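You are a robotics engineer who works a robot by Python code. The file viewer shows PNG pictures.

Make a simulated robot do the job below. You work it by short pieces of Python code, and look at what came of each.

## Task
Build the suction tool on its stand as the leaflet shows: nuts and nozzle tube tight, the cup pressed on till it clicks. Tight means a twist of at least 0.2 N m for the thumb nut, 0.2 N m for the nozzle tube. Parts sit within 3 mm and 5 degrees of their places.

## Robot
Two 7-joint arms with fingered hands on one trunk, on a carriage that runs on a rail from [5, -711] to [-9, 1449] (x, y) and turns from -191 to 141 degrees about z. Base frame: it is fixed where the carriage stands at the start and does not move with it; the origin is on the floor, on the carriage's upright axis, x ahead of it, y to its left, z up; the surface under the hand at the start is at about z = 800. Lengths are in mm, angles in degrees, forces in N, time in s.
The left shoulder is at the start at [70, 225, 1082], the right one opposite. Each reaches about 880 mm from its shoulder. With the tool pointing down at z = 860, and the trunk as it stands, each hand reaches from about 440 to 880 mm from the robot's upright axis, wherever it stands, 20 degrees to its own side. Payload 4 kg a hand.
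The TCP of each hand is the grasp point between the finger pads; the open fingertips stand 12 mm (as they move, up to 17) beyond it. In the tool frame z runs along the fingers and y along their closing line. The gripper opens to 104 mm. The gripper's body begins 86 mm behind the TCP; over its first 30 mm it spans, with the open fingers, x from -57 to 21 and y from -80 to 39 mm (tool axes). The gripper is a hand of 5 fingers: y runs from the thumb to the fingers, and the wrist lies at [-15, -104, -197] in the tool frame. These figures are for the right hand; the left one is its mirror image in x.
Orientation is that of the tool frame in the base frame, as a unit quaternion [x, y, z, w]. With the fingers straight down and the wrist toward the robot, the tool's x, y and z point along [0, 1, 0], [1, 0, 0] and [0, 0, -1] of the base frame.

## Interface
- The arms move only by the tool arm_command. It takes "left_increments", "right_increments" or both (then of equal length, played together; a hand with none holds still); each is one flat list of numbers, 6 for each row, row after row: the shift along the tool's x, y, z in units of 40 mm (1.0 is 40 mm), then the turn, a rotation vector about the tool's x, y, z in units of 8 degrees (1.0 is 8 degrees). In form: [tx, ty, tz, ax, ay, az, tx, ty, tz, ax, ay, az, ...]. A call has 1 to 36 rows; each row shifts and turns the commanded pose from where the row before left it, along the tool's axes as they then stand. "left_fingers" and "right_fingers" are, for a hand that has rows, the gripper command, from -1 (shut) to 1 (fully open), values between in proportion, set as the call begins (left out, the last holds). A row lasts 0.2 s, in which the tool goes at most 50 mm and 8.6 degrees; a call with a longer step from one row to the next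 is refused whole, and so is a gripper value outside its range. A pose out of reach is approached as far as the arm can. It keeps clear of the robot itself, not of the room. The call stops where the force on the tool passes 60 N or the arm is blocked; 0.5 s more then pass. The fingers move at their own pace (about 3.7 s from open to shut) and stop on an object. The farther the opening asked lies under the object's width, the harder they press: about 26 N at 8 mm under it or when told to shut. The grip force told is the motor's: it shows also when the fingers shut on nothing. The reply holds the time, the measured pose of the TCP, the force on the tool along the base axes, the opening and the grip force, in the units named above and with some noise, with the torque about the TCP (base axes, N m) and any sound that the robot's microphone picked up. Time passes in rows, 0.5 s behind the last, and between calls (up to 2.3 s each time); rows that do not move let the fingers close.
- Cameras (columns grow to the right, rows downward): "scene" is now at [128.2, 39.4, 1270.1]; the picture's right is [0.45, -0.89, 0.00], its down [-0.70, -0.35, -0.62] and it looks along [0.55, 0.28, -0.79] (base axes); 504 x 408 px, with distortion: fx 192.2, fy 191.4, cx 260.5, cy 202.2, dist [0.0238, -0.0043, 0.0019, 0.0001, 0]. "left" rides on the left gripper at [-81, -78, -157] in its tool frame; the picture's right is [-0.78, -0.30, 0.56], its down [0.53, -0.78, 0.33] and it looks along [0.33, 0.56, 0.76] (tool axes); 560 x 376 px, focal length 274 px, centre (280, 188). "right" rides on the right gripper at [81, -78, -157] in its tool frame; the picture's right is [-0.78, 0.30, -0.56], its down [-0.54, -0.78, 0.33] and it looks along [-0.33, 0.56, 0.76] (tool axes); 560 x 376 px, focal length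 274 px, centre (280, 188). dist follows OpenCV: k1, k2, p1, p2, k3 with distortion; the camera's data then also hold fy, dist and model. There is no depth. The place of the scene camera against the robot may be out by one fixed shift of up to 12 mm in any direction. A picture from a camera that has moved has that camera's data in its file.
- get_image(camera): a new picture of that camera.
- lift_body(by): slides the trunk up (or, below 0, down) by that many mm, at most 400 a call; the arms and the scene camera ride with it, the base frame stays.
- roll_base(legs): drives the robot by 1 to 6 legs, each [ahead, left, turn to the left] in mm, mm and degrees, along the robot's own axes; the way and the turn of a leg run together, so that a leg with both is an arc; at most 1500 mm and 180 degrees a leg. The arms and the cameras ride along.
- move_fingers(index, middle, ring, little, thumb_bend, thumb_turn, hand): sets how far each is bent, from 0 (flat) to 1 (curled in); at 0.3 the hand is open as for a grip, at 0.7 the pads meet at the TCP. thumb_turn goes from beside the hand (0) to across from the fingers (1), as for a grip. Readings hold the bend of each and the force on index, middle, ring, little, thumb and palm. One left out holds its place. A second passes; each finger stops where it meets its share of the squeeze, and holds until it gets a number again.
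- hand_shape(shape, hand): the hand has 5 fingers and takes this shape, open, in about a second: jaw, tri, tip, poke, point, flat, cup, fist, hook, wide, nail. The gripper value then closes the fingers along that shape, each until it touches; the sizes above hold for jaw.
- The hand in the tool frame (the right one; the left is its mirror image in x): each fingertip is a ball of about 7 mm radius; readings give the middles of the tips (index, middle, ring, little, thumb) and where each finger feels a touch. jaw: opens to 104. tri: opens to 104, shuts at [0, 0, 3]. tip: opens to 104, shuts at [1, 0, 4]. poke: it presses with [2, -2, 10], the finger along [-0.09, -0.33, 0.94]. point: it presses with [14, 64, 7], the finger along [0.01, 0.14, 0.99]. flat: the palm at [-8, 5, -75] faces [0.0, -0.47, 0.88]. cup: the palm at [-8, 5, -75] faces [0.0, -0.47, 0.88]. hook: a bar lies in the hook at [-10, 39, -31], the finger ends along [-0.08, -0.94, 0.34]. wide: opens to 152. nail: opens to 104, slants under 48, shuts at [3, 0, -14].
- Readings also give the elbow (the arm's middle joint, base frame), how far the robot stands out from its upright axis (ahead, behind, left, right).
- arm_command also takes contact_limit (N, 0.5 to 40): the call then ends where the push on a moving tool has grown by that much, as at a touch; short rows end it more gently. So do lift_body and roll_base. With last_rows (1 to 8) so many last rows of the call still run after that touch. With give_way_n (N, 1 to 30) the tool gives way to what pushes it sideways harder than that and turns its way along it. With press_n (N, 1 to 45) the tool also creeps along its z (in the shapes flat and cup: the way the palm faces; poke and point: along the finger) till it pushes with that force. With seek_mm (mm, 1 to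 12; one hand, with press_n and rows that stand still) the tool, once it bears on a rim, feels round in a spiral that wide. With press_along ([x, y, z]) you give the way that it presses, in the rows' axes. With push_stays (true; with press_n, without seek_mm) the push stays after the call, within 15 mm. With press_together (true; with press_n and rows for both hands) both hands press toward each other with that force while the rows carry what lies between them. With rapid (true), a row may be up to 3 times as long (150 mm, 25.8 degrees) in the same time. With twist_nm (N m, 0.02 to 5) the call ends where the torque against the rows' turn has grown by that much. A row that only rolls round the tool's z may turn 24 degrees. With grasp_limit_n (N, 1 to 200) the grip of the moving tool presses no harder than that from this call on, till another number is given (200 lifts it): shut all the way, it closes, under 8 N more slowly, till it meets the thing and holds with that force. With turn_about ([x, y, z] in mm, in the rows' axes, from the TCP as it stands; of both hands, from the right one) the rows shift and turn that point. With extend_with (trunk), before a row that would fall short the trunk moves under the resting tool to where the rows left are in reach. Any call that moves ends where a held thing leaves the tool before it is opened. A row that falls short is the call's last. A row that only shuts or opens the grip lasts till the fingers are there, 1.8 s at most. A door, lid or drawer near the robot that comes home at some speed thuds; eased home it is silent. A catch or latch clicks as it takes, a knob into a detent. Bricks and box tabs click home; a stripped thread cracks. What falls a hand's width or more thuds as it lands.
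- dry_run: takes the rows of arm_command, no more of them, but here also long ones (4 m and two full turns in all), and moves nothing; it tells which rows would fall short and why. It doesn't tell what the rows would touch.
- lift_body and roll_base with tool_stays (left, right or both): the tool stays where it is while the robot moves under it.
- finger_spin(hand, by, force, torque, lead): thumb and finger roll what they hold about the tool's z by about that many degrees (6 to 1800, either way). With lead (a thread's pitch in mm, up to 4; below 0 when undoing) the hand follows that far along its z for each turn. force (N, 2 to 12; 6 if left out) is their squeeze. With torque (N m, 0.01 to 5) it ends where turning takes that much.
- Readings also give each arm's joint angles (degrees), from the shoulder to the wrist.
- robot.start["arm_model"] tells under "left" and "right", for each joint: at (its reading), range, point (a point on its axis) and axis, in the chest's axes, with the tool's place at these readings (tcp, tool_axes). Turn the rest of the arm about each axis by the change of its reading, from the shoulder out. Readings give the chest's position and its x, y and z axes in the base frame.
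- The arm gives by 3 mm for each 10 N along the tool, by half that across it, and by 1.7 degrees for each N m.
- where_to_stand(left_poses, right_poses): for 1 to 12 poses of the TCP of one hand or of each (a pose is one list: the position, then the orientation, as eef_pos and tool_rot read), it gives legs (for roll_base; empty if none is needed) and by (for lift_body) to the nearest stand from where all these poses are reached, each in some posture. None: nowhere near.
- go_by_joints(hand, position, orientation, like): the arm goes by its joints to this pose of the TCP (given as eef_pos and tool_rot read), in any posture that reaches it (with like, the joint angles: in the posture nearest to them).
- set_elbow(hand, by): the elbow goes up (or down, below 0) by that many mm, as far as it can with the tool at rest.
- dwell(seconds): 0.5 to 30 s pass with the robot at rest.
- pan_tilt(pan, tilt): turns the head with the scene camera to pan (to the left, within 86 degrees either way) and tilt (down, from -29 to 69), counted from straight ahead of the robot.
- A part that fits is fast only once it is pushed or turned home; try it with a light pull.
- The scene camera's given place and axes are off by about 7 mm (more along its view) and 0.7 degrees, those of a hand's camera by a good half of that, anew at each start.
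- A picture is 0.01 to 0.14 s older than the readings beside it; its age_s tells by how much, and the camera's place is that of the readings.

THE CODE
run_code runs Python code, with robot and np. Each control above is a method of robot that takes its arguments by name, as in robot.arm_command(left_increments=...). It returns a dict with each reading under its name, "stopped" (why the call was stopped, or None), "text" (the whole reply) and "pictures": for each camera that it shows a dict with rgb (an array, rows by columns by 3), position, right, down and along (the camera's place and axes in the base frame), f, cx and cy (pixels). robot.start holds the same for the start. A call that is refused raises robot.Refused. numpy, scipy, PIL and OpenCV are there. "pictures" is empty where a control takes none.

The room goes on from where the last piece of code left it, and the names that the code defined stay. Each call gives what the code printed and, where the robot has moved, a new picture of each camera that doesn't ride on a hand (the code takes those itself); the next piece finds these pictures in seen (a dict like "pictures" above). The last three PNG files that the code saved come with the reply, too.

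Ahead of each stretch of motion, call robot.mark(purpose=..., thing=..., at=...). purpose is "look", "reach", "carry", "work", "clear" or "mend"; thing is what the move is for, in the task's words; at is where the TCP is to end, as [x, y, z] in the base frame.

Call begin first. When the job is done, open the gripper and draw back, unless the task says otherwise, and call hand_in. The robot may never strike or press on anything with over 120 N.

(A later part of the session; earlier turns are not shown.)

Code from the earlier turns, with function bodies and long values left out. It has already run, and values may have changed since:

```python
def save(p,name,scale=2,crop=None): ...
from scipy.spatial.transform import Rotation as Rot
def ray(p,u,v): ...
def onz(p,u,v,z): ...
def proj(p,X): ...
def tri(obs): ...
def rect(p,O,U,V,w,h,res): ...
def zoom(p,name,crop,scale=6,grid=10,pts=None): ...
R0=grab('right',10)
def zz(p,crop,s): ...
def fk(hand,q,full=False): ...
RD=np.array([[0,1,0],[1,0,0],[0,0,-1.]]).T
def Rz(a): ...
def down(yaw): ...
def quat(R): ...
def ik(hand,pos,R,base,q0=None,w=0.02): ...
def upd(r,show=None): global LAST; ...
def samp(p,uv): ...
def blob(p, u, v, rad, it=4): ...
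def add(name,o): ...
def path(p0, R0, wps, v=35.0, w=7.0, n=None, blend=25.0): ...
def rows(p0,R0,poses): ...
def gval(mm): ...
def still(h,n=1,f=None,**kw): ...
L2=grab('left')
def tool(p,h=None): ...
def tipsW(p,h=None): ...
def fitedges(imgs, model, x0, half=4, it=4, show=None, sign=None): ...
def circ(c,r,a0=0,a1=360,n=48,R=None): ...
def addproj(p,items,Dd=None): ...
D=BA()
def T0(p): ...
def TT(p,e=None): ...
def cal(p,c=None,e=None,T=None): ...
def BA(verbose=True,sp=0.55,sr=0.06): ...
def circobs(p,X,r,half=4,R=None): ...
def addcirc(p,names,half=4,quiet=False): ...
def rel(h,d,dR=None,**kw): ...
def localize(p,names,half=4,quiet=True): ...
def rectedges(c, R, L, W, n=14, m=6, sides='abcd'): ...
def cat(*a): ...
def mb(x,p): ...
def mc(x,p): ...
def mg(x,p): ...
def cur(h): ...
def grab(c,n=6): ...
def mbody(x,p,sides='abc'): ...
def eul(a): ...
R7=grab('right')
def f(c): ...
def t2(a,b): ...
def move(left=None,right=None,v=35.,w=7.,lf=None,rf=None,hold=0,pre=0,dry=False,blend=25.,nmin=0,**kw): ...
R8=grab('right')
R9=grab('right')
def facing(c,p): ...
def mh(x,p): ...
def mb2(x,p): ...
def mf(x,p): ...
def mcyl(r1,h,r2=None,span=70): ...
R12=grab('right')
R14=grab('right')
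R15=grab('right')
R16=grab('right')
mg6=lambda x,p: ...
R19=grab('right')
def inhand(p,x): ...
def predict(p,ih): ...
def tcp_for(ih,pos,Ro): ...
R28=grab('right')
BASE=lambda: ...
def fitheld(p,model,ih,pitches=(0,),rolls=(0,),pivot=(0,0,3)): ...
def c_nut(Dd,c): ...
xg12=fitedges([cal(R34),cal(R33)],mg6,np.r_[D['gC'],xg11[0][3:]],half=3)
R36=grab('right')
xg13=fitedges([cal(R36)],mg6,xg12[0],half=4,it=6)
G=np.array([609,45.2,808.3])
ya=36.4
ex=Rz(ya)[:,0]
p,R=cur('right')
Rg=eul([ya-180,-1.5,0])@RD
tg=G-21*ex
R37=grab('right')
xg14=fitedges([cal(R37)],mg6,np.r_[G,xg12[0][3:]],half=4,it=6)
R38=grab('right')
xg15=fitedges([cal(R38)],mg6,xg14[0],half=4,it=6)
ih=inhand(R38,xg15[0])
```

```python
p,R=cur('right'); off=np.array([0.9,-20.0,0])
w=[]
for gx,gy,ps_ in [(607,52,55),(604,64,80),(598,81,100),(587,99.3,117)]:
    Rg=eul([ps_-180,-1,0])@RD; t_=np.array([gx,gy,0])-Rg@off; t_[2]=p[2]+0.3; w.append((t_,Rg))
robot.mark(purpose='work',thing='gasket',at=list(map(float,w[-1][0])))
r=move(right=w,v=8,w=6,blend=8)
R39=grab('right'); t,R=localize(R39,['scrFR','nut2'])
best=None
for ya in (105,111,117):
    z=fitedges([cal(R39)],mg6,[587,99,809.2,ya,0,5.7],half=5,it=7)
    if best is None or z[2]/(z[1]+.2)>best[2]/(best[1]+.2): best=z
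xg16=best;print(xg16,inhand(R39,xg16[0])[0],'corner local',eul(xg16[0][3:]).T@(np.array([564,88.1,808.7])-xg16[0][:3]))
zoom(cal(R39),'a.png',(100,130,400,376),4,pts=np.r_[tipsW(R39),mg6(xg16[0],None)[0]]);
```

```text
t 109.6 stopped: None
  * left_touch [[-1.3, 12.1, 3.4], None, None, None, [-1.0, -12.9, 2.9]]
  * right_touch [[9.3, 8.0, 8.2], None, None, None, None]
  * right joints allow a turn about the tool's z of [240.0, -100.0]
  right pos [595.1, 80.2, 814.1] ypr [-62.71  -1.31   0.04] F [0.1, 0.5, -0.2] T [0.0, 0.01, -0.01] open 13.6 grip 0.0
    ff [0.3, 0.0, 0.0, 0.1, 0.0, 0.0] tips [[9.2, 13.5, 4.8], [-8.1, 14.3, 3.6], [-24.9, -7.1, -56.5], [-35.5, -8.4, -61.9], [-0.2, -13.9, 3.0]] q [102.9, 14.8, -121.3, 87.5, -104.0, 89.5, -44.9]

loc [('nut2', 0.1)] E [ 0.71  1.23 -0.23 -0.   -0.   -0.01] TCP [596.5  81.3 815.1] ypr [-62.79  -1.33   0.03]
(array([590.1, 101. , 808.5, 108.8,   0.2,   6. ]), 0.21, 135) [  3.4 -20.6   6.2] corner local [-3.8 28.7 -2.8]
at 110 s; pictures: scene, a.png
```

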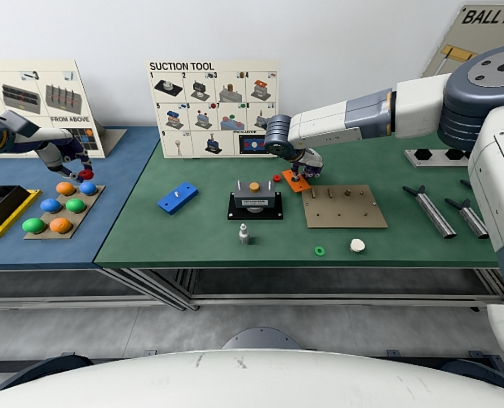

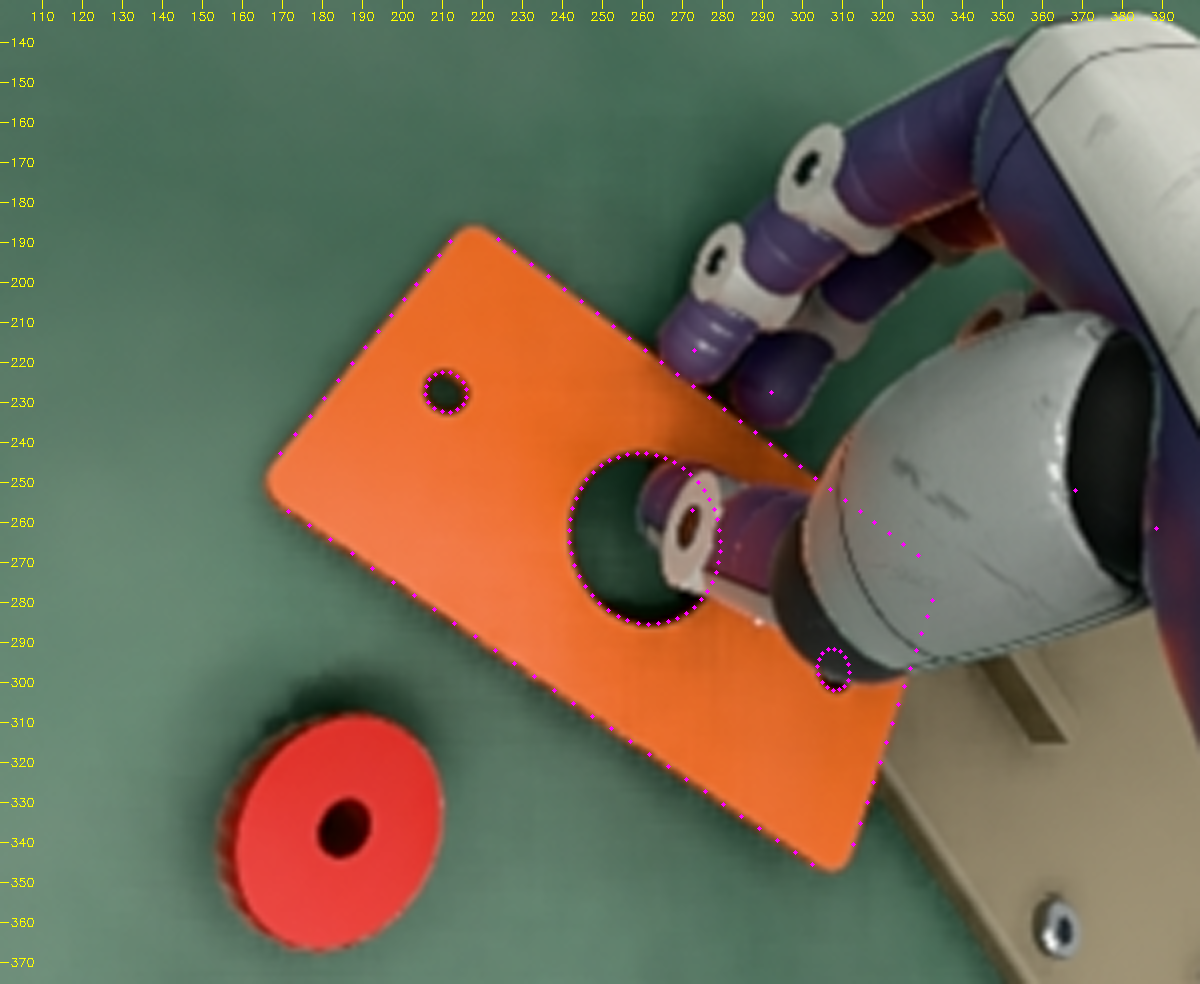

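```python
G=xg16[0][:3].copy(); ya=xg16[0][3]; ex=Rz(ya)[:,0]; ey=Rz(ya)[:,1]
Rg=eul([ya-180,-1.3,-3])@RD; tg=G+20*ey; tg[2]=813.5
robot.mark(purpose='reach',thing='gasket',at=list(map(float,tg)))
r=rel('right',[0,0,17],rf=21,pre=1,grasp_limit_n=200,v=12)
r=move(right=[(tg+[0,0,16],Rg)],v=4,rf=64,hold=1)
R40=grab('right'); t,R=localize(R40,['scrFR','nut2'])
xg17=fitedges([cal(R40)],mg6,xg16[0],half=4,it=6);print(xg17,inhand(R40,xg17[0])[0],'corner local',eul(xg17[0][3:]).T@(np.array([564,88.1,808.7])-xg17[0][:3]))
print(tipsW(R40)[[0,1,4]])
zoom(cal(R40),'a.png',(100,130,400,376),4,pts=np.r_[tipsW(R40),mg6(xg17[0],None)[0]]);
```

```text
t 110.9 stopped: None
  * left_touch [[-1.9, 12.6, 4.0], None, None, None, [-0.7, -12.9, 3.1]]
  * right joints allow a turn about the tool's z of [240.0, -100.0]
  right pos [596.3, 79.0, 831.9] ypr [-62.71  -1.31   0.04] F [0.0, 0.0, -0.1] T [0.0, -0.03, -0.02] open 21.3 grip 0.1
    ff [0.0, 0.0, 0.0, 0.2, 0.0, 0.0] tips [[8.7, 16.7, 4.1], [-7.6, 17.6, 3.7], [-24.9, -7.1, -56.5], [-35.5, -8.4, -61.9], [0.4, -17.8, 2.8]] q [104.6, 15.6, -120.5, 88.6, -103.0, 90.6, -45.5]
t 113.1 stopped: None
  * left_touch [[-1.3, 12.2, 4.1], None, None, None, [-1.6, -14.5, 3.0]]
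  * right joints allow a turn about the tool's z of [240.0, -110.0]
  right pos [568.2, 95.3, 828.6] ypr [-71.56  -1.05  -2.84] F [-0.3, -0.6, -0.7] T [0.02, -0.01, 0.02] open 63.1 grip 0.1
    ff [0.0, 0.0, 0.1, 0.1, 0.0, 0.0] tips [[8.7, 39.2, 4.0], [-8.3, 38.9, 3.4], [-24.9, -7.1, -56.5], [-35.5, -8.4, -61.9], [-0.1, -39.4, 3.2]] q [103.1, 11.9, -118.8, 85.9, -96.5, 97.0, -39.0]

loc [('nut2', 0.1)] E [ 0.85  1.02 -0.25 -0.   -0.   -0.  ] TCP [569.9  96.9 828.1] ypr [-71.59  -1.08  -2.72]
(array([589.7, 100.7, 807.5, 108.7,   0.6,   5.7]), 0.2, 153) [21.   2.2 19.6] corner local [-3.7 28.3 -1.7]
[[588.7  60.7 824.9]
 [572.5  55.7 826.3]
 [555.5 132.5 824.7]]
at 113 s; pictures: scene, a.png
```

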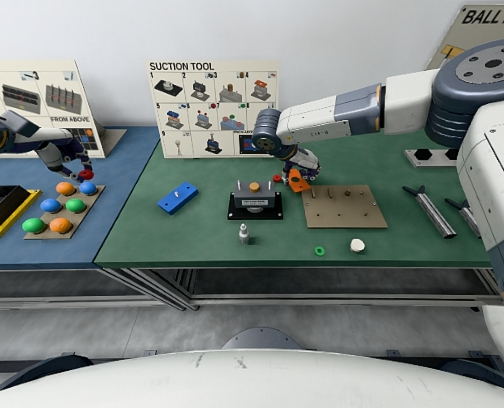

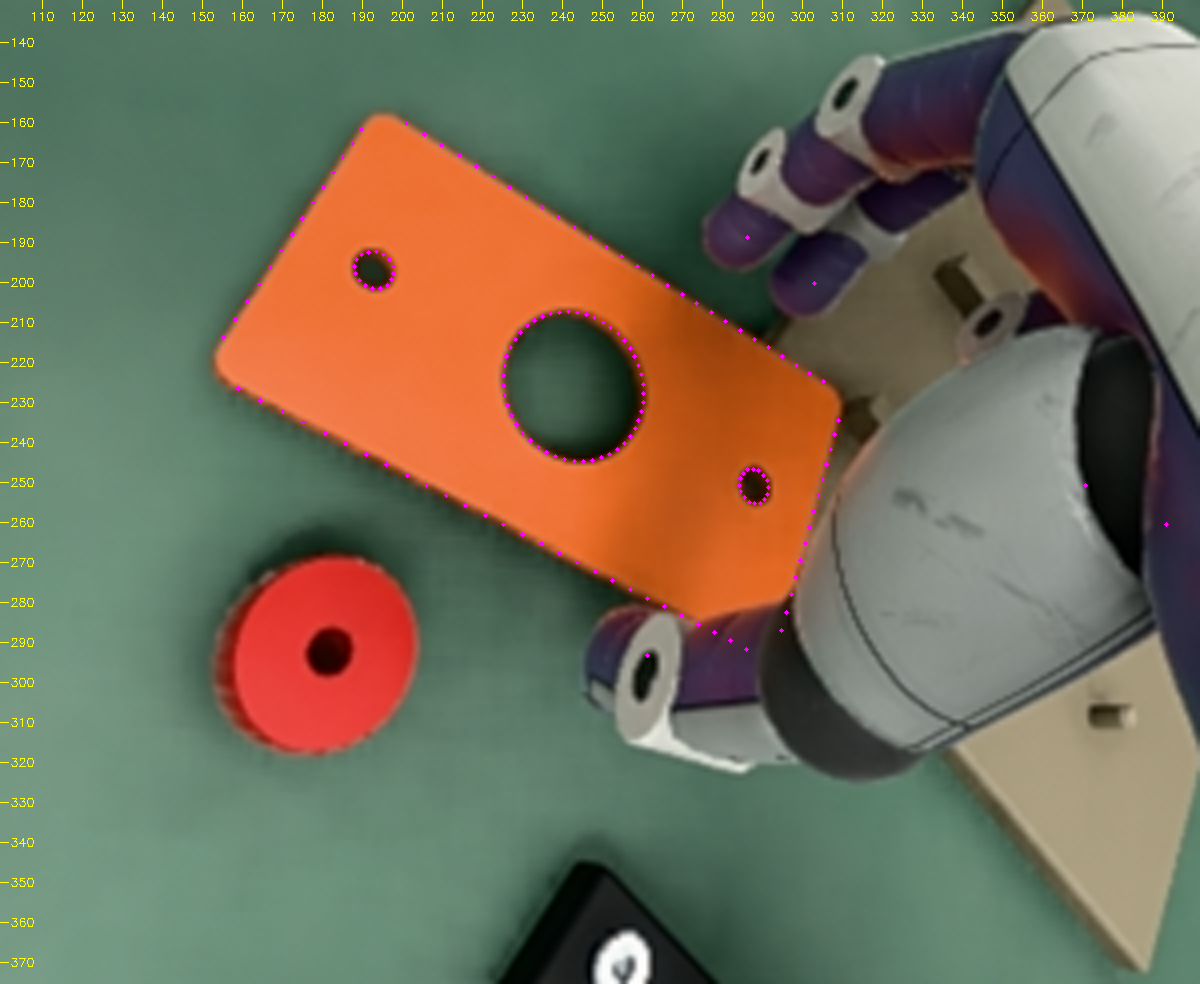

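```python
p,R=cur('right'); d=-2.0*ex-1.5*ey
r=move(right=[(p+d+[0,0,-4],R),(p+d+[0,0,-18],R)],v=3,blend=2,contact_limit=3)
R41=grab('right'); t,R=localize(R41,['scrFR','nut2'])
xg18=fitedges([cal(R41)],mg6,xg17[0],half=3,it=6);ih=inhand(R41,xg18[0]);print(xg18,ih[0])
def edgez(ih):
    n=ih[1][:,2]; return [round(float((ih[0]@n-n[0]*x_-n[1]*y_)/n[2]),1) for x_,y_ in ((8.3,28),(-8.8,28),(0,-28))]
print('top z in tool at index, middle, thumb',edgez(ih))
```

```text
t 115.5 stopped: stopped in row 8 (right hand): the force on the tool changed by as much as was asked; the commanded pose now lies on the row's line, as far along as the tool got
  * left_touch [[-0.7, 12.7, 4.4], None, None, None, [-0.9, -13.4, 2.6]]
  * right joints allow a turn about the tool's z of [240.0, -110.0]
  * stopped in row 8 (right hand) the force on the tool changed by as much as was asked; the commanded pose now lies on the row's line, as far along as the tool got
  right pos [571.9, 95.9, 812.9] ypr [-71.45  -1.05  -2.84] F [-0.4, -0.3, -0.4] T [0.02, -0.04, -0.01] open 63.1 grip 0.1
    ff [0.1, 0.1, 0.0, 0.1, 0.2, 0.0] tips [[8.7, 39.2, 4.0], [-8.3, 38.9, 3.4], [-24.9, -7.1, -56.5], [-35.5, -8.4, -61.9], [-0.1, -39.4, 3.2]] q [102.4, 11.2, -120.6, 85.1, -96.6, 94.9, -38.6]

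loc [('nut2', 0.0)] E [ 0.03  0.04 -0.02 -0.    0.   -0.  ] TCP [571.5  95.9 812.4] ypr [-71.48  -1.06  -2.77]
(array([589.9, 100.9, 808.3, 108.8,   0.3,   5.9]), 0.2, 148) [19.2  1.   3.2]
top z in tool at index, middle, thumb [2.9, 2.0, 1.7]
at 115 s; pictures: scene
```

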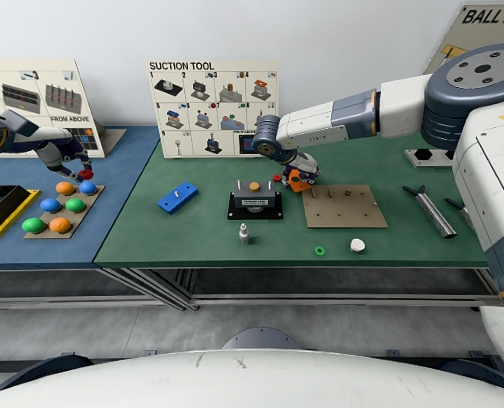

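```python
r=rel('right',[0,0,-0.4],hold=3,rf=0,grasp_limit_n=10)
R42=grab('right'); t,R=localize(R42,['scrFR','nut2'])
xg19=fitedges([cal(R42)],mg6,xg18[0],half=4,it=6);ih=inhand(R42,xg19[0]);print(xg19,ih[0],edgez(ih))
zoom(cal(R42),'a.png',(130,130,360,330),4,pts=np.r_[tipsW(R42),mg6(xg19[0],None)[0]]);
```

```text
t 117.1 stopped: None
  * left_mean force [0.14, 0.02, 0.11]
  * left_touch [[-1.5, 12.2, 4.3], None, None, None, [-1.0, -13.1, 2.2]]
  * right_mean force [-0.16, 0.8, 2.04]
  * right_touch [[9.2, 27.0, 4.2], [-9.0, 26.5, 3.9], None, None, [0.7, -30.9, 4.0]]
  * right joints allow a turn about the tool's z of [240.0, -110.0]
  right pos [571.8, 95.4, 812.3] ypr [-71.45  -1.06  -2.73] F [-0.5, 0.6, 2.8] T [0.12, 0.03, 0.0] open 50.0 grip 9.8
    ff [4.6, 4.8, 0.1, 0.0, 12.0, 0.0] tips [[8.4, 32.5, 4.0], [-8.7, 31.8, 4.0], [-24.2, -6.5, -63.0], [-36.4, -6.7, -68.1], [0.3, -34.5, 3.0]] q [102.3, 11.1, -120.6, 84.9, -96.6, 94.8, -38.7]

loc [('nut2', 0.1)] E [ 0.58  1.17 -0.27 -0.    0.   -0.  ] TCP [572.4  96.4 812.7] ypr [-71.47  -0.96  -2.68]
(array([590.2, 102.9, 808.4, 107.7,   0.4,   6.3]), 0.21, 132) [19.1 -0.6  3.5] [3.1, 2.0, 1.9]
at 117 s; pictures: scene, a.png
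```

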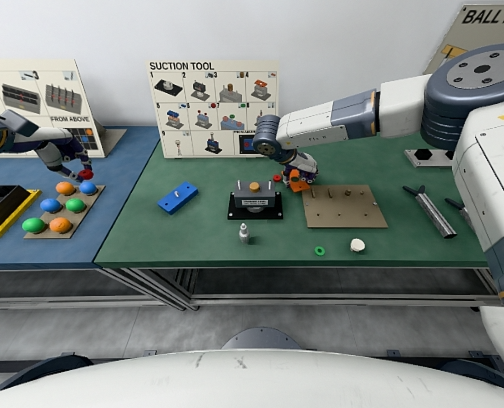

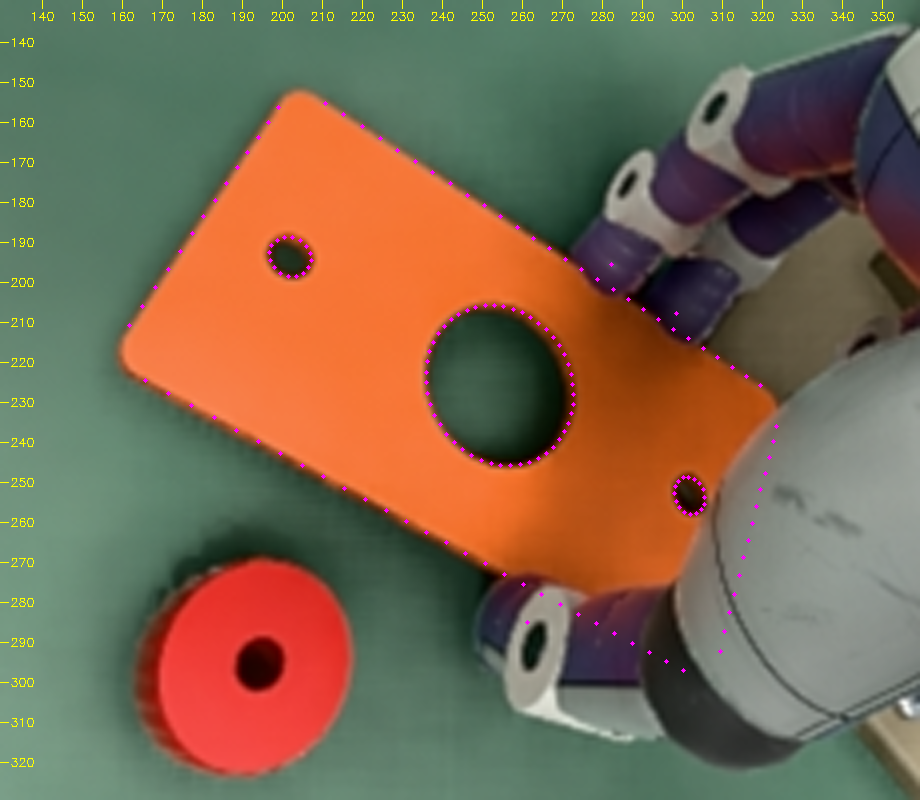

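```python
robot.mark(purpose='carry',thing='gasket',at=[484.5,214,885])
r=rel('right',[0,0,9],v=5)
R43=grab('right'); t,R=localize(R43,['scrFR','nut2'])
xg20=fitheld(R43,mg6,ih,(0,),(-4,0,4));ih2=inhand(R43,xg20[0]);print(xg20,ih2[0],edgez(ih2))
zoom(cal(R43),'a.png',(130,130,360,330),4,pts=np.r_[tipsW(R43),mg6(xg20[0],None)[0]]);
```

```text
t 118.1 stopped: None
  * left_touch [[-1.5, 11.9, 4.2], None, None, None, [-0.8, -12.5, 2.5]]
  * right_touch [[8.8, 27.3, 4.6], [-8.6, 27.0, 3.4], None, None, [0.3, -28.3, 3.0]]
  * right joints allow a turn about the tool's z of [240.0, -110.0]
  right pos [571.7, 93.9, 820.5] ypr [-71.44  -1.27  -2.88] F [0.1, -0.8, -0.9] T [-0.01, 0.01, 0.04] open 50.0 grip 9.8
    ff [4.8, 4.9, 0.0, 0.1, 9.8, 0.0] tips [[8.4, 32.5, 4.0], [-8.7, 31.8, 4.0], [-24.9, -5.6, -65.6], [-37.4, -6.3, -71.4], [0.3, -34.5, 3.0]] q [103.2, 11.5, -120.3, 85.4, -96.2, 95.5, -39.0]

loc [('nut2', 0.0)] E [-0.16  0.82 -0.07 -0.    0.    0.  ] TCP [572.5  94.9 821.5] ypr [-71.4   -1.2   -2.77]
(array([590.3, 101.4, 817. , 108.2,   0.7,   5.9]), 0.11, 126) [19.2 -0.6  3.5] [3.2, 2.3, 2.2]
at 118 s; pictures: scene, a.png
```

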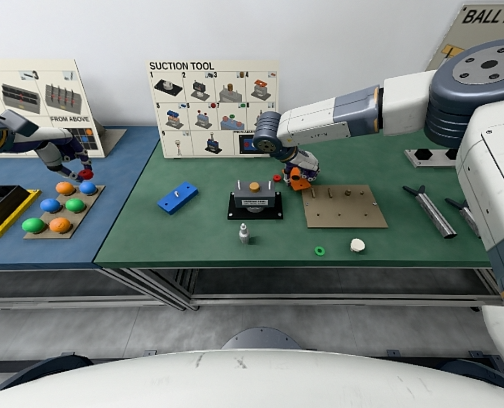

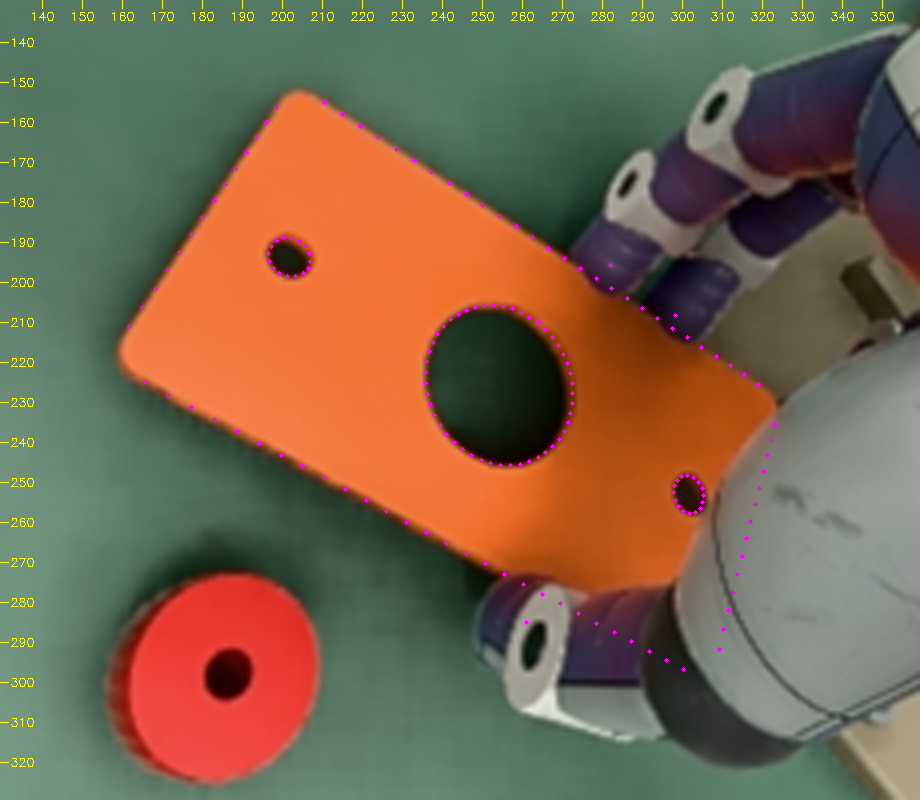

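```python
xx=fitedges([cal(p) for p in (R8,R9,R15)],lambda x,p: mb2(x,p) if p['raw'] is not R15 else rectedges(x[:3],Rz(x[3]),x[4],x[5],sides='abc'),[*D['hole2'],0.3,110,56.5,13.4,47.5],half=2,it=4);print('body',np.array2string(xx[0],precision=2),xx[1:])
H2=xx[0][:3].copy(); BY=xx[0][3]
def studtop(p,u,v): return (cal(p),u,v)
print('stud tops',tri([(cal(R12),232,202.7),(cal(R14),245.7,198.2),(cal(R8),228.5,212.7),(cal(R7),261.5,188.2)]), onz(cal(R9),281,46.5,911.5))
ih=ih2
p,R=cur('right')
a=tcp_for(ih,[580,118,915],Rz(125)); b=tcp_for(ih,[500,218,938],Rz(175)); c=tcp_for(ih,[*H2[:2],920],Rz(180+BY))
r=move(right=[a,b,c],v=26,w=7.5)
R44=grab('right'); t,R=localize(R44,['scrFL','scrNL','scrNR','covH1'])
xg21=fitheld(R44,mg6,ih,(0,),(-3,0,3));ih=inhand(R44,xg21[0]);print(np.array2string(xg21[0],precision=2),xg21[1:],ih[0],edgez(ih))
zoom(cal(R44),'a.png',(100,130,360,350),4,pts=np.r_[tipsW(R44),mg6(xg21[0],None)[0]]);
```

```text
body [484.12 233.3  878.81   0.4  110.09  56.25  13.39  47.3 ] (0.1, 363)
stud tops (array([486.4, 272.5, 906.8]), [0.2, 0.3, 0.3, 0.3]) [484.2 193.1 911.5]
t 121.1 stopped: None
  * left_touch [[-0.6, 11.8, 3.8], None, None, None, [-0.9, -12.9, 2.0]]
  * right_touch [[8.7, 27.0, 4.5], [-8.7, 27.3, 4.4], None, None, [-0.1, -28.7, 2.0]]
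  * right joints allow a turn about the tool's z of [300.0, -60.0]
  right pos [484.4, 214.1, 920.8] ypr [ 0.63 -0.58  2.99] F [0.5, -0.1, -0.1] T [0.0, 0.01, -0.02] open 50.0 grip 9.7
    ff [4.8, 4.9, 0.0, 0.0, 9.8, 0.0] tips [[8.4, 32.5, 4.0], [-8.7, 31.8, 4.0], [-24.9, -5.6, -65.6], [-37.4, -6.3, -71.4], [0.3, -34.5, 3.0]] q [116.0, 20.9, -110.2, 119.2, -112.8, 71.8, -75.6]

loc [('scrFL', 0.1), ('scrNL', 0.0), ('scrNR', 0.0), ('covH1', 0.0)] E [-0.48  0.25 -0.3  -0.    0.01 -0.01] TCP [484.  213.9 920.9] ypr [ 0.72 -0.59  2.99]
[ 483.39  233.3   917.92 -179.84    0.31    0.29] (0.2, 136) [19.2 -0.4  3.9] [3.5, 2.5, 2.7]
at 121 s; pictures: scene, a.png
```

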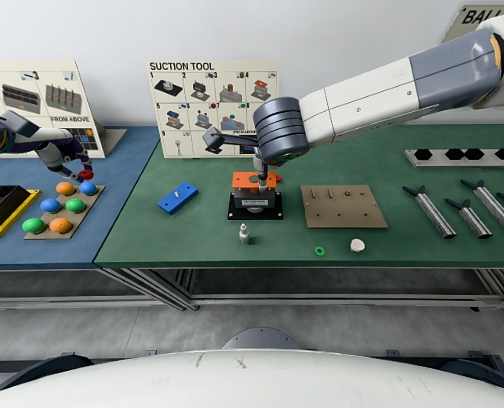

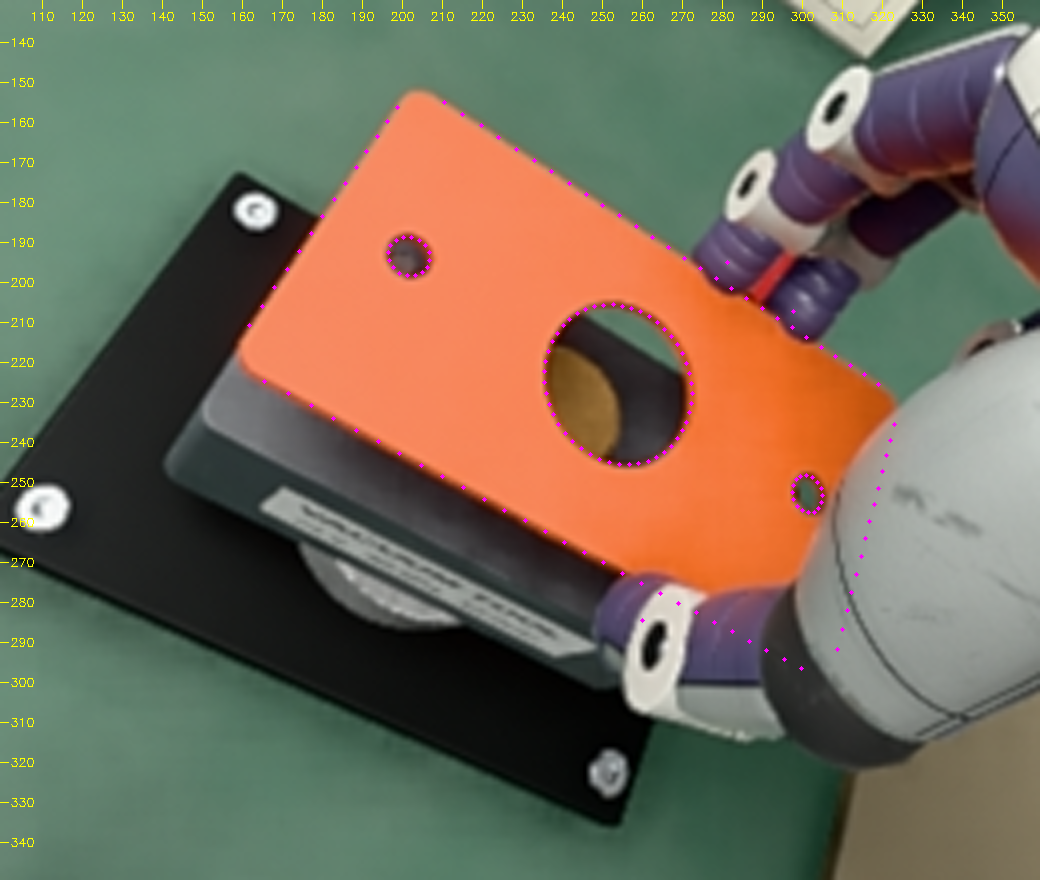

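```python
r=rel('right',[0.7,-0.5,-3.0],dR=Rz(0.2),v=3)
R45=grab('right'); t,R=localize(R45,['scrFL','scrNL','scrNR','covH1'])
xg22=fitedges([cal(R45)],mg6,predict(R45,ih),half=3,it=5);ih=inhand(R45,xg22[0]);print(np.array2string(xg22[0],precision=2),xg22[1:],ih[0],edgez(ih))
SL=H2+Rz(BY)@[0,41,32.3]; SR=H2+Rz(BY)@[0,-41,32.3]
zoom(cal(R45),'a.png',(185,175,225,210),20,pts=circ(SL,2.2,n=10)[0]);
zoom(cal(R45),'b.png',(282,235,322,270),20,pts=circ(SR,2.2,n=10)[0]);
zoom(cal(R14),'c.png',(215,185,265,225),20,pts=circ(SL,2.2,n=10)[0]);
```

```text
t 122.1 stopped: None
  * left_touch [[-0.8, 11.7, 4.5], None, None, None, [-1.1, -12.7, 2.4]]
  * right_touch [[8.7, 27.2, 3.8], [-8.9, 26.3, 4.1], None, None, [1.2, -29.1, 2.7]]
  * right joints allow a turn about the tool's z of [300.0, -60.0]
  right pos [483.6, 213.5, 918.1] ypr [ 1.04 -0.6   3.16] F [0.5, -0.1, -0.4] T [0.03, 0.0, 0.01] open 50.0 grip 9.9
    ff [4.7, 5.0, 0.0, 0.0, 9.8, 0.0] tips [[8.4, 32.5, 4.0], [-8.7, 31.8, 4.0], [-24.9, -5.6, -65.6], [-37.4, -6.3, -71.4], [0.3, -34.5, 3.0]] q [115.7, 21.0, -110.4, 119.2, -113.3, 71.4, -75.9]

loc [('scrFL', 0.1), ('scrNL', 0.1), ('scrNR', 0.2), ('covH1', 0.1)] E [ 0.75  0.14  0.02 -0.01 -0.    0.08] TCP [484.6 213.5 918.5] ypr [ 1.11 -0.57  3.07]
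[ 483.84  232.95  915.81 -179.61    0.3     0.56] (0.21, 135) [19.2 -0.4  3.8] [3.2, 2.1, 2.4]
at 122 s; pictures: scene, a.png, b.png, c.png
```

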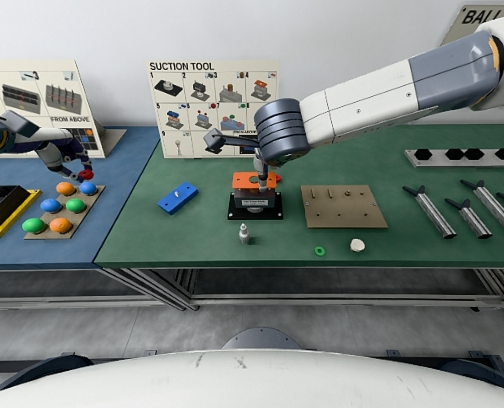

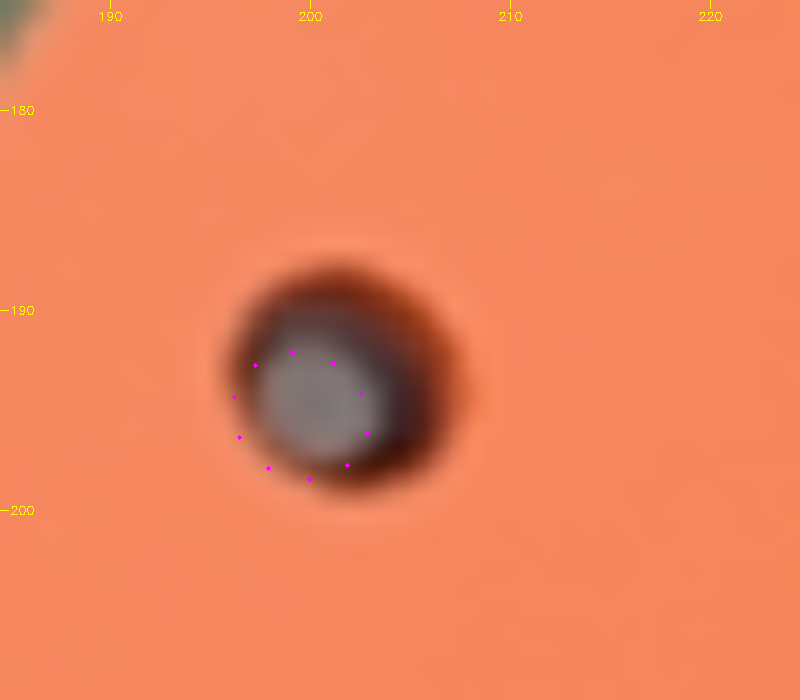

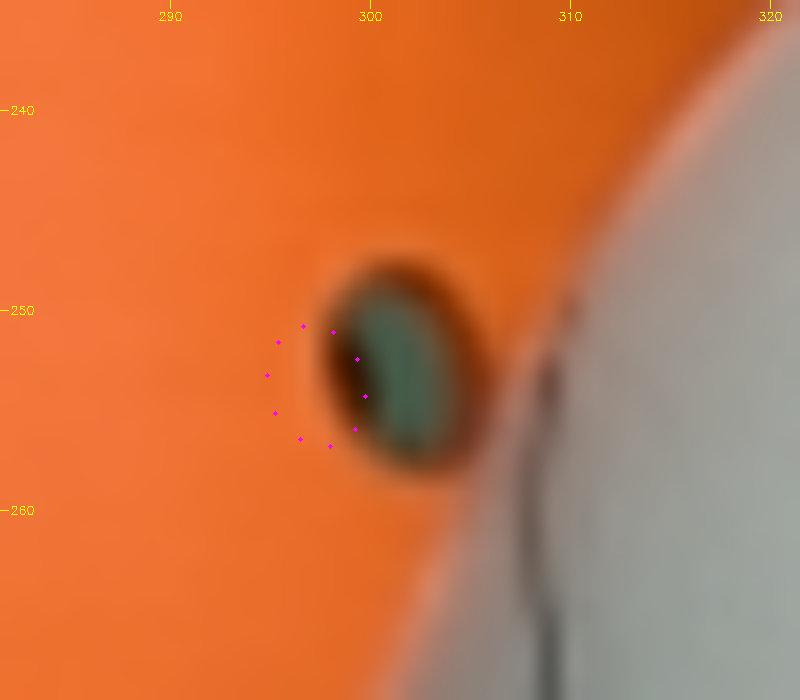

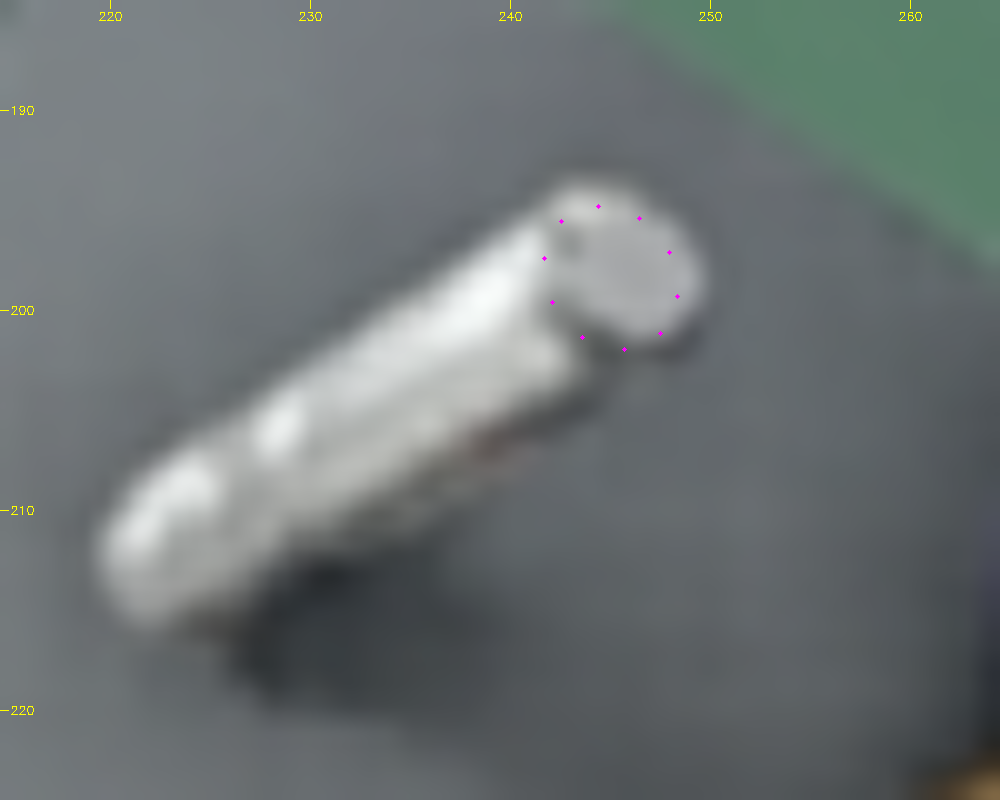

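```python
p,R=cur('right')
a=rows(p,R,[(p+[0.2,-0.1*min(z,6)/2,-z],R) for z in (1.5,3,5,7.5,11,15,19,22,25,28,31)])
r=upd(robot.arm_command(right_increments=a,contact_limit=2.5),'right')
R46=grab('right'); t,R=localize(R46,['scrFL','scrNL','scrNR','covH1'])
xg23=fitheld(R46,mg6,ih,(0,),(-3,0,3));ih3=inhand(R46,xg23[0]);print(np.array2string(xg23[0],precision=2),xg23[1:],ih3[0],edgez(ih3))
zoom(cal(R46),'a.png',(100,130,360,350),4,pts=mg6(xg23[0],None)[0]);
```

```text
t 124.5 stopped: stopped in row 9 (right hand): the force on the tool changed by as much as was asked; the commanded pose now lies on the row's line, as far along as the tool got
  * left_touch [[-1.0, 11.5, 4.1], None, None, None, [-1.6, -13.3, 3.9]]
  * right_touch [[8.2, 27.4, 2.5], [-8.1, 27.6, 4.6], None, None, [-0.1, -29.2, 2.8]]
  * right joints allow a turn about the tool's z of [300.0, -60.0]
  * stopped in row 9 (right hand) the force on the tool changed by as much as was asked; the commanded pose now lies on the row's line, as far along as the tool got
  right pos [486.7, 213.2, 899.6] ypr [ 1.2  -0.68  3.07] F [0.2, 0.0, 0.4] T [0.0, 0.0, 0.02] open 50.5 grip 9.9
    ff [5.2, 5.8, 0.1, 0.0, 10.4, 0.0] tips [[7.6, 32.0, 3.4], [-8.1, 31.9, 4.2], [-25.5, -3.8, -65.2], [-37.4, -6.3, -71.4], [0.3, -34.5, 3.0]] q [113.6, 20.5, -111.7, 119.2, -116.2, 71.0, -74.2]

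loc [('scrFL', 0.2), ('scrNL', 0.1), ('scrNR', 0.1), ('covH1', 0.0)] E [-0.65  0.61  0.02  0.01  0.01 -0.01] TCP [485.5 214.  899.8] ypr [ 1.1  -0.6   3.09]
[ 484.13  233.21  902.56 -178.56    1.36  -12.4 ] (0.17, 121) [19.4 -0.9 -1.7] [-0.3, 2.5, 1.7]
at 124 s; pictures: scene, a.png
```

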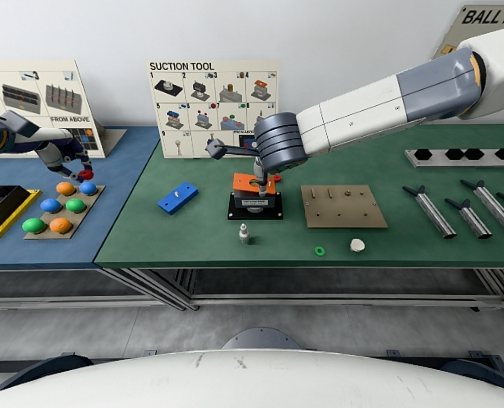

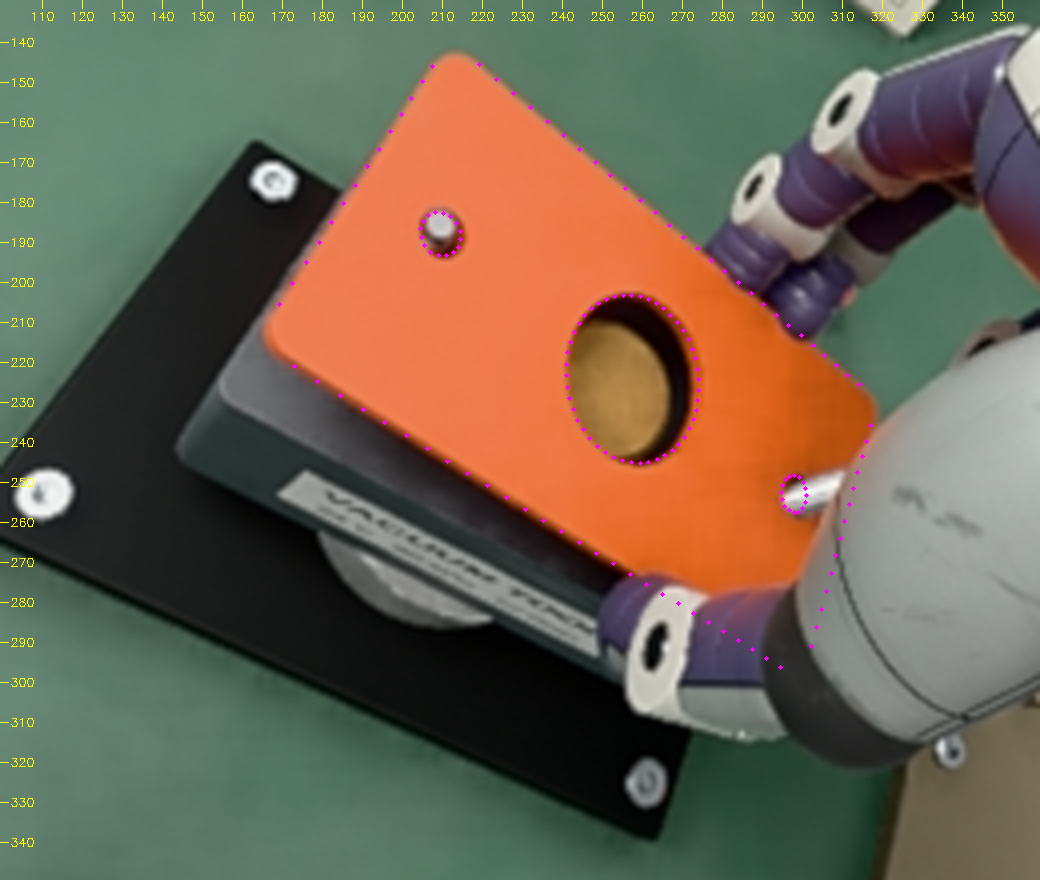

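```python
robot.mark(purpose='mend',thing='gasket',at=[485,214,907])
p,R=cur('right'); piv=xg23[0][:3]+eul(xg23[0][3:])@[0,-16,0]
ps=[]
for k in range(1,7):
    dR=Rz(-0.7*min(k/2,1))@Rot.from_euler('x',-2.3*k,degrees=True).as_matrix()
    ps.append((piv+dR@(p-piv)+[-0.2*min(k/2,1),0,0],dR@R))
r=upd(robot.arm_command(right_increments=rows(p,R,ps),contact_limit=4),'right')
R47=grab('right'); t,R=localize(R47,['scrFL','scrNL','scrNR','covH1'])
xg24=fitheld(R47,mg6,ih3,(0,),(-12,-8,-4,0,4,8,12));ih3=inhand(R47,xg24[0]);print(np.array2string(xg24[0],precision=2),xg24[1:],ih3[0],edgez(ih3))
zoom(cal(R47),'a.png',(100,130,360,350),4,pts=mg6(xg24[0],None)[0]);
```

```text
t 126.2 stopped: None
  * left_touch [[-1.4, 12.2, 4.2], None, None, None, [-1.5, -12.9, 3.3]]
  * right_touch [[8.0, 26.6, 4.2], [-8.1, 27.4, 4.4], None, None, [0.6, -28.8, 3.8]]
  * right joints allow a turn about the tool's z of [290.0, -60.0]
  right pos [484.3, 213.5, 908.7] ypr [  0.51  -0.28 -10.71] F [-0.6, -0.4, -0.7] T [-0.02, 0.01, 0.0] open 50.5 grip 9.8
    ff [4.7, 5.8, 0.0, 0.1, 10.5, 0.0] tips [[7.6, 32.0, 3.4], [-8.1, 31.9, 4.2], [-25.5, -3.8, -65.2], [-37.4, -6.3, -71.4], [0.3, -34.5, 3.0]] q [116.9, 11.2, -112.1, 113.1, -107.8, 80.3, -80.7]

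loc [('scrFL', 0.2), ('scrNL', 0.0), ('scrNR', 0.2)] E [ 0.32  0.82  0.13 -0.    0.    0.03] TCP [484.9 214.3 909.5] ypr [  0.49  -0.25 -10.65]
[ 484.37  233.08  904.33 -177.4     1.11    4.02] (0.21, 132) [19.4 -0.4  1.6] [2.4, 4.4, 4.4]
at 126 s; pictures: scene, a.png
```

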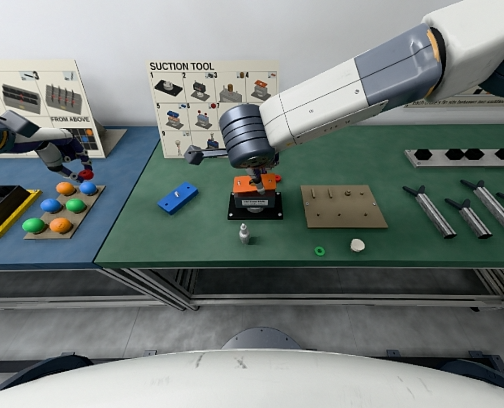

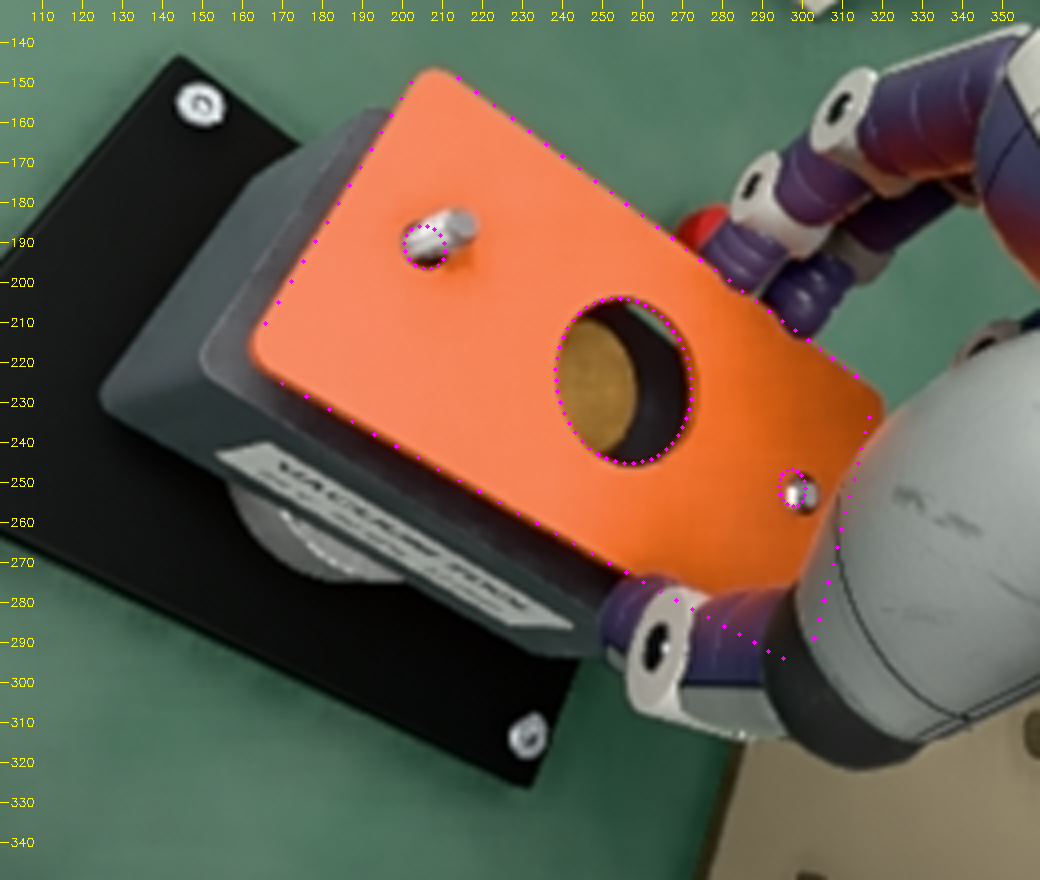

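```python
xg24=fitedges([cal(R47)],mg6,[484.1,233.3,905.5,180.5,0.5,6.5],half=3,it=6);ih3=inhand(R47,xg24[0]);print(np.array2string(xg24[0],precision=2),xg24[1:],ih3[0],edgez(ih3))
robot.mark(purpose='carry',thing='gasket',at=[484.5,214,887])
p,R=cur('right'); piv=xg24[0][:3]; ro=xg24[0][5]
ps=[]
for k,z in enumerate((2,4.5,7,9.5,12,14.5,17,19.5,21.5),1):
    dR=Rot.from_euler('x',(ro-1)*min(k/3,1),degrees=True).as_matrix()
    ps.append((piv+dR@(p-piv)+[-0.7*min(k/4,1),-0.2*min(k/4,1),-z],dR@R))
r=upd(robot.arm_command(right_increments=rows(p,R,ps),contact_limit=3),'right')
R48=grab('right'); t,R=localize(R48,['scrFL','scrNL','scrNR','covH1'])
xg25=fitheld(R48,mg6,ih3,(0,),(-12,-9,-6,-3,0,3,6,9,12));ih4=inhand(R48,xg25[0]);print(np.array2string(xg25[0],precision=2),xg25[1:],ih4[0],edgez(ih4))
zoom(cal(R48),'a.png',(100,130,360,350),4,pts=mg6(xg25[0],None)[0]);
```

```text
[483.88 233.14 905.24 181.2    1.05   6.59] (0.23, 128) [19.3 -0.9  0.7] [1.0, 2.3, 2.5]
t 128.3 stopped: None
  * left_touch [[-1.2, 11.7, 4.0], None, None, None, [-1.2, -13.4, 2.8]]
  * right_touch [[8.9, 27.3, 3.7], [-8.6, 26.9, 3.8], None, None, [-0.8, -29.1, 2.6]]
  * right joints allow a turn about the tool's z of [300.0, -60.0]
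  right pos [485.0, 213.4, 885.8] ypr [ 0.58 -0.38 -5.11] F [0.3, 1.1, 0.8] T [0.0, -0.04, 0.01] open 49.8 grip 10.4
    ff [5.4, 5.4, 0.0, 0.0, 10.2, 0.0] tips [[8.9, 32.8, 4.6], [-9.5, 32.3, 4.2], [-25.5, -3.8, -65.2], [-37.4, -6.3, -71.4], [0.3, -34.5, 3.0]] q [113.8, 14.6, -113.3, 116.3, -113.6, 76.3, -75.9]

loc [('scrFL', 0.1), ('scrNL', 0.1), ('scrNR', 0.2)] E [-0.46 -0.33  0.45 -0.01  0.01 -0.01] TCP [483.7 212.4 886.8] ypr [ 0.53 -0.41 -5.1 ]
[ 482.91  232.08  885.51 -180.07    0.56   -0.99] (0.2, 124) [19.8 -0.6 -0.4] [0.7, 2.5, 1.8]
at 128 s; pictures: scene, a.png
```

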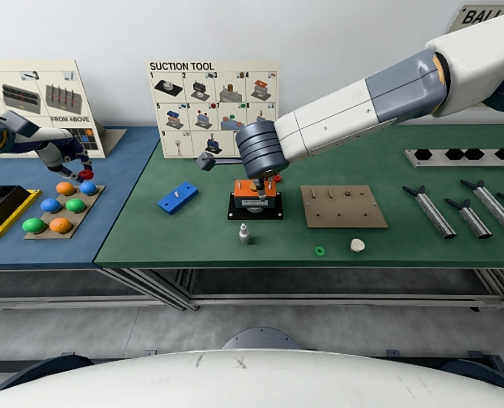

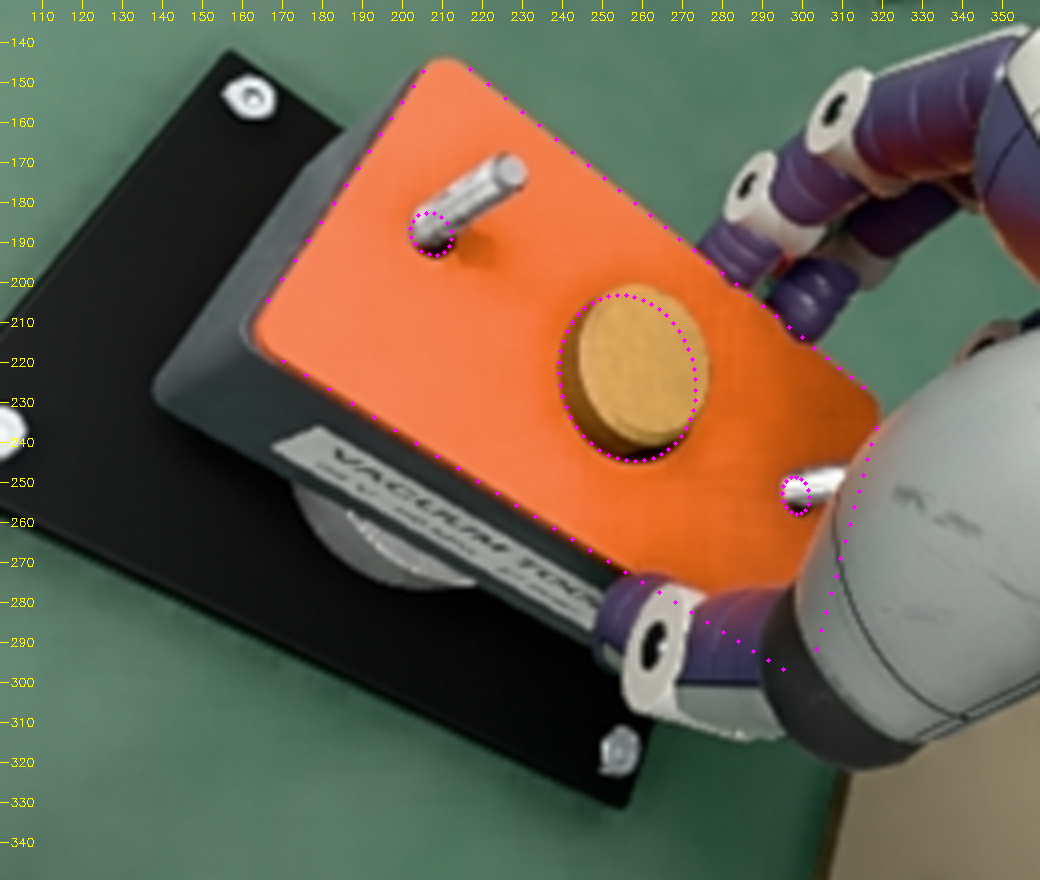

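```python
CV=(D['covH1']+D['covH2'])/2; v_=D['covH2']-D['covH1']; CY=np.degrees(np.arctan2(-v_[0],v_[1])); print(CV,CY)
p,R=cur('right')
w=[(p+[0,0,45],down(0)),([500,380,925],down(38)),(CV+[0,0,38],down(CY))]
move(right=w+[(CV+[0,0,-4],down(CY))],dry=True)
```

```text
[509.6 469.9 820.6] 54.50413301894568
13 rows; every row is in reach
at 128 s; pictures: scene
```

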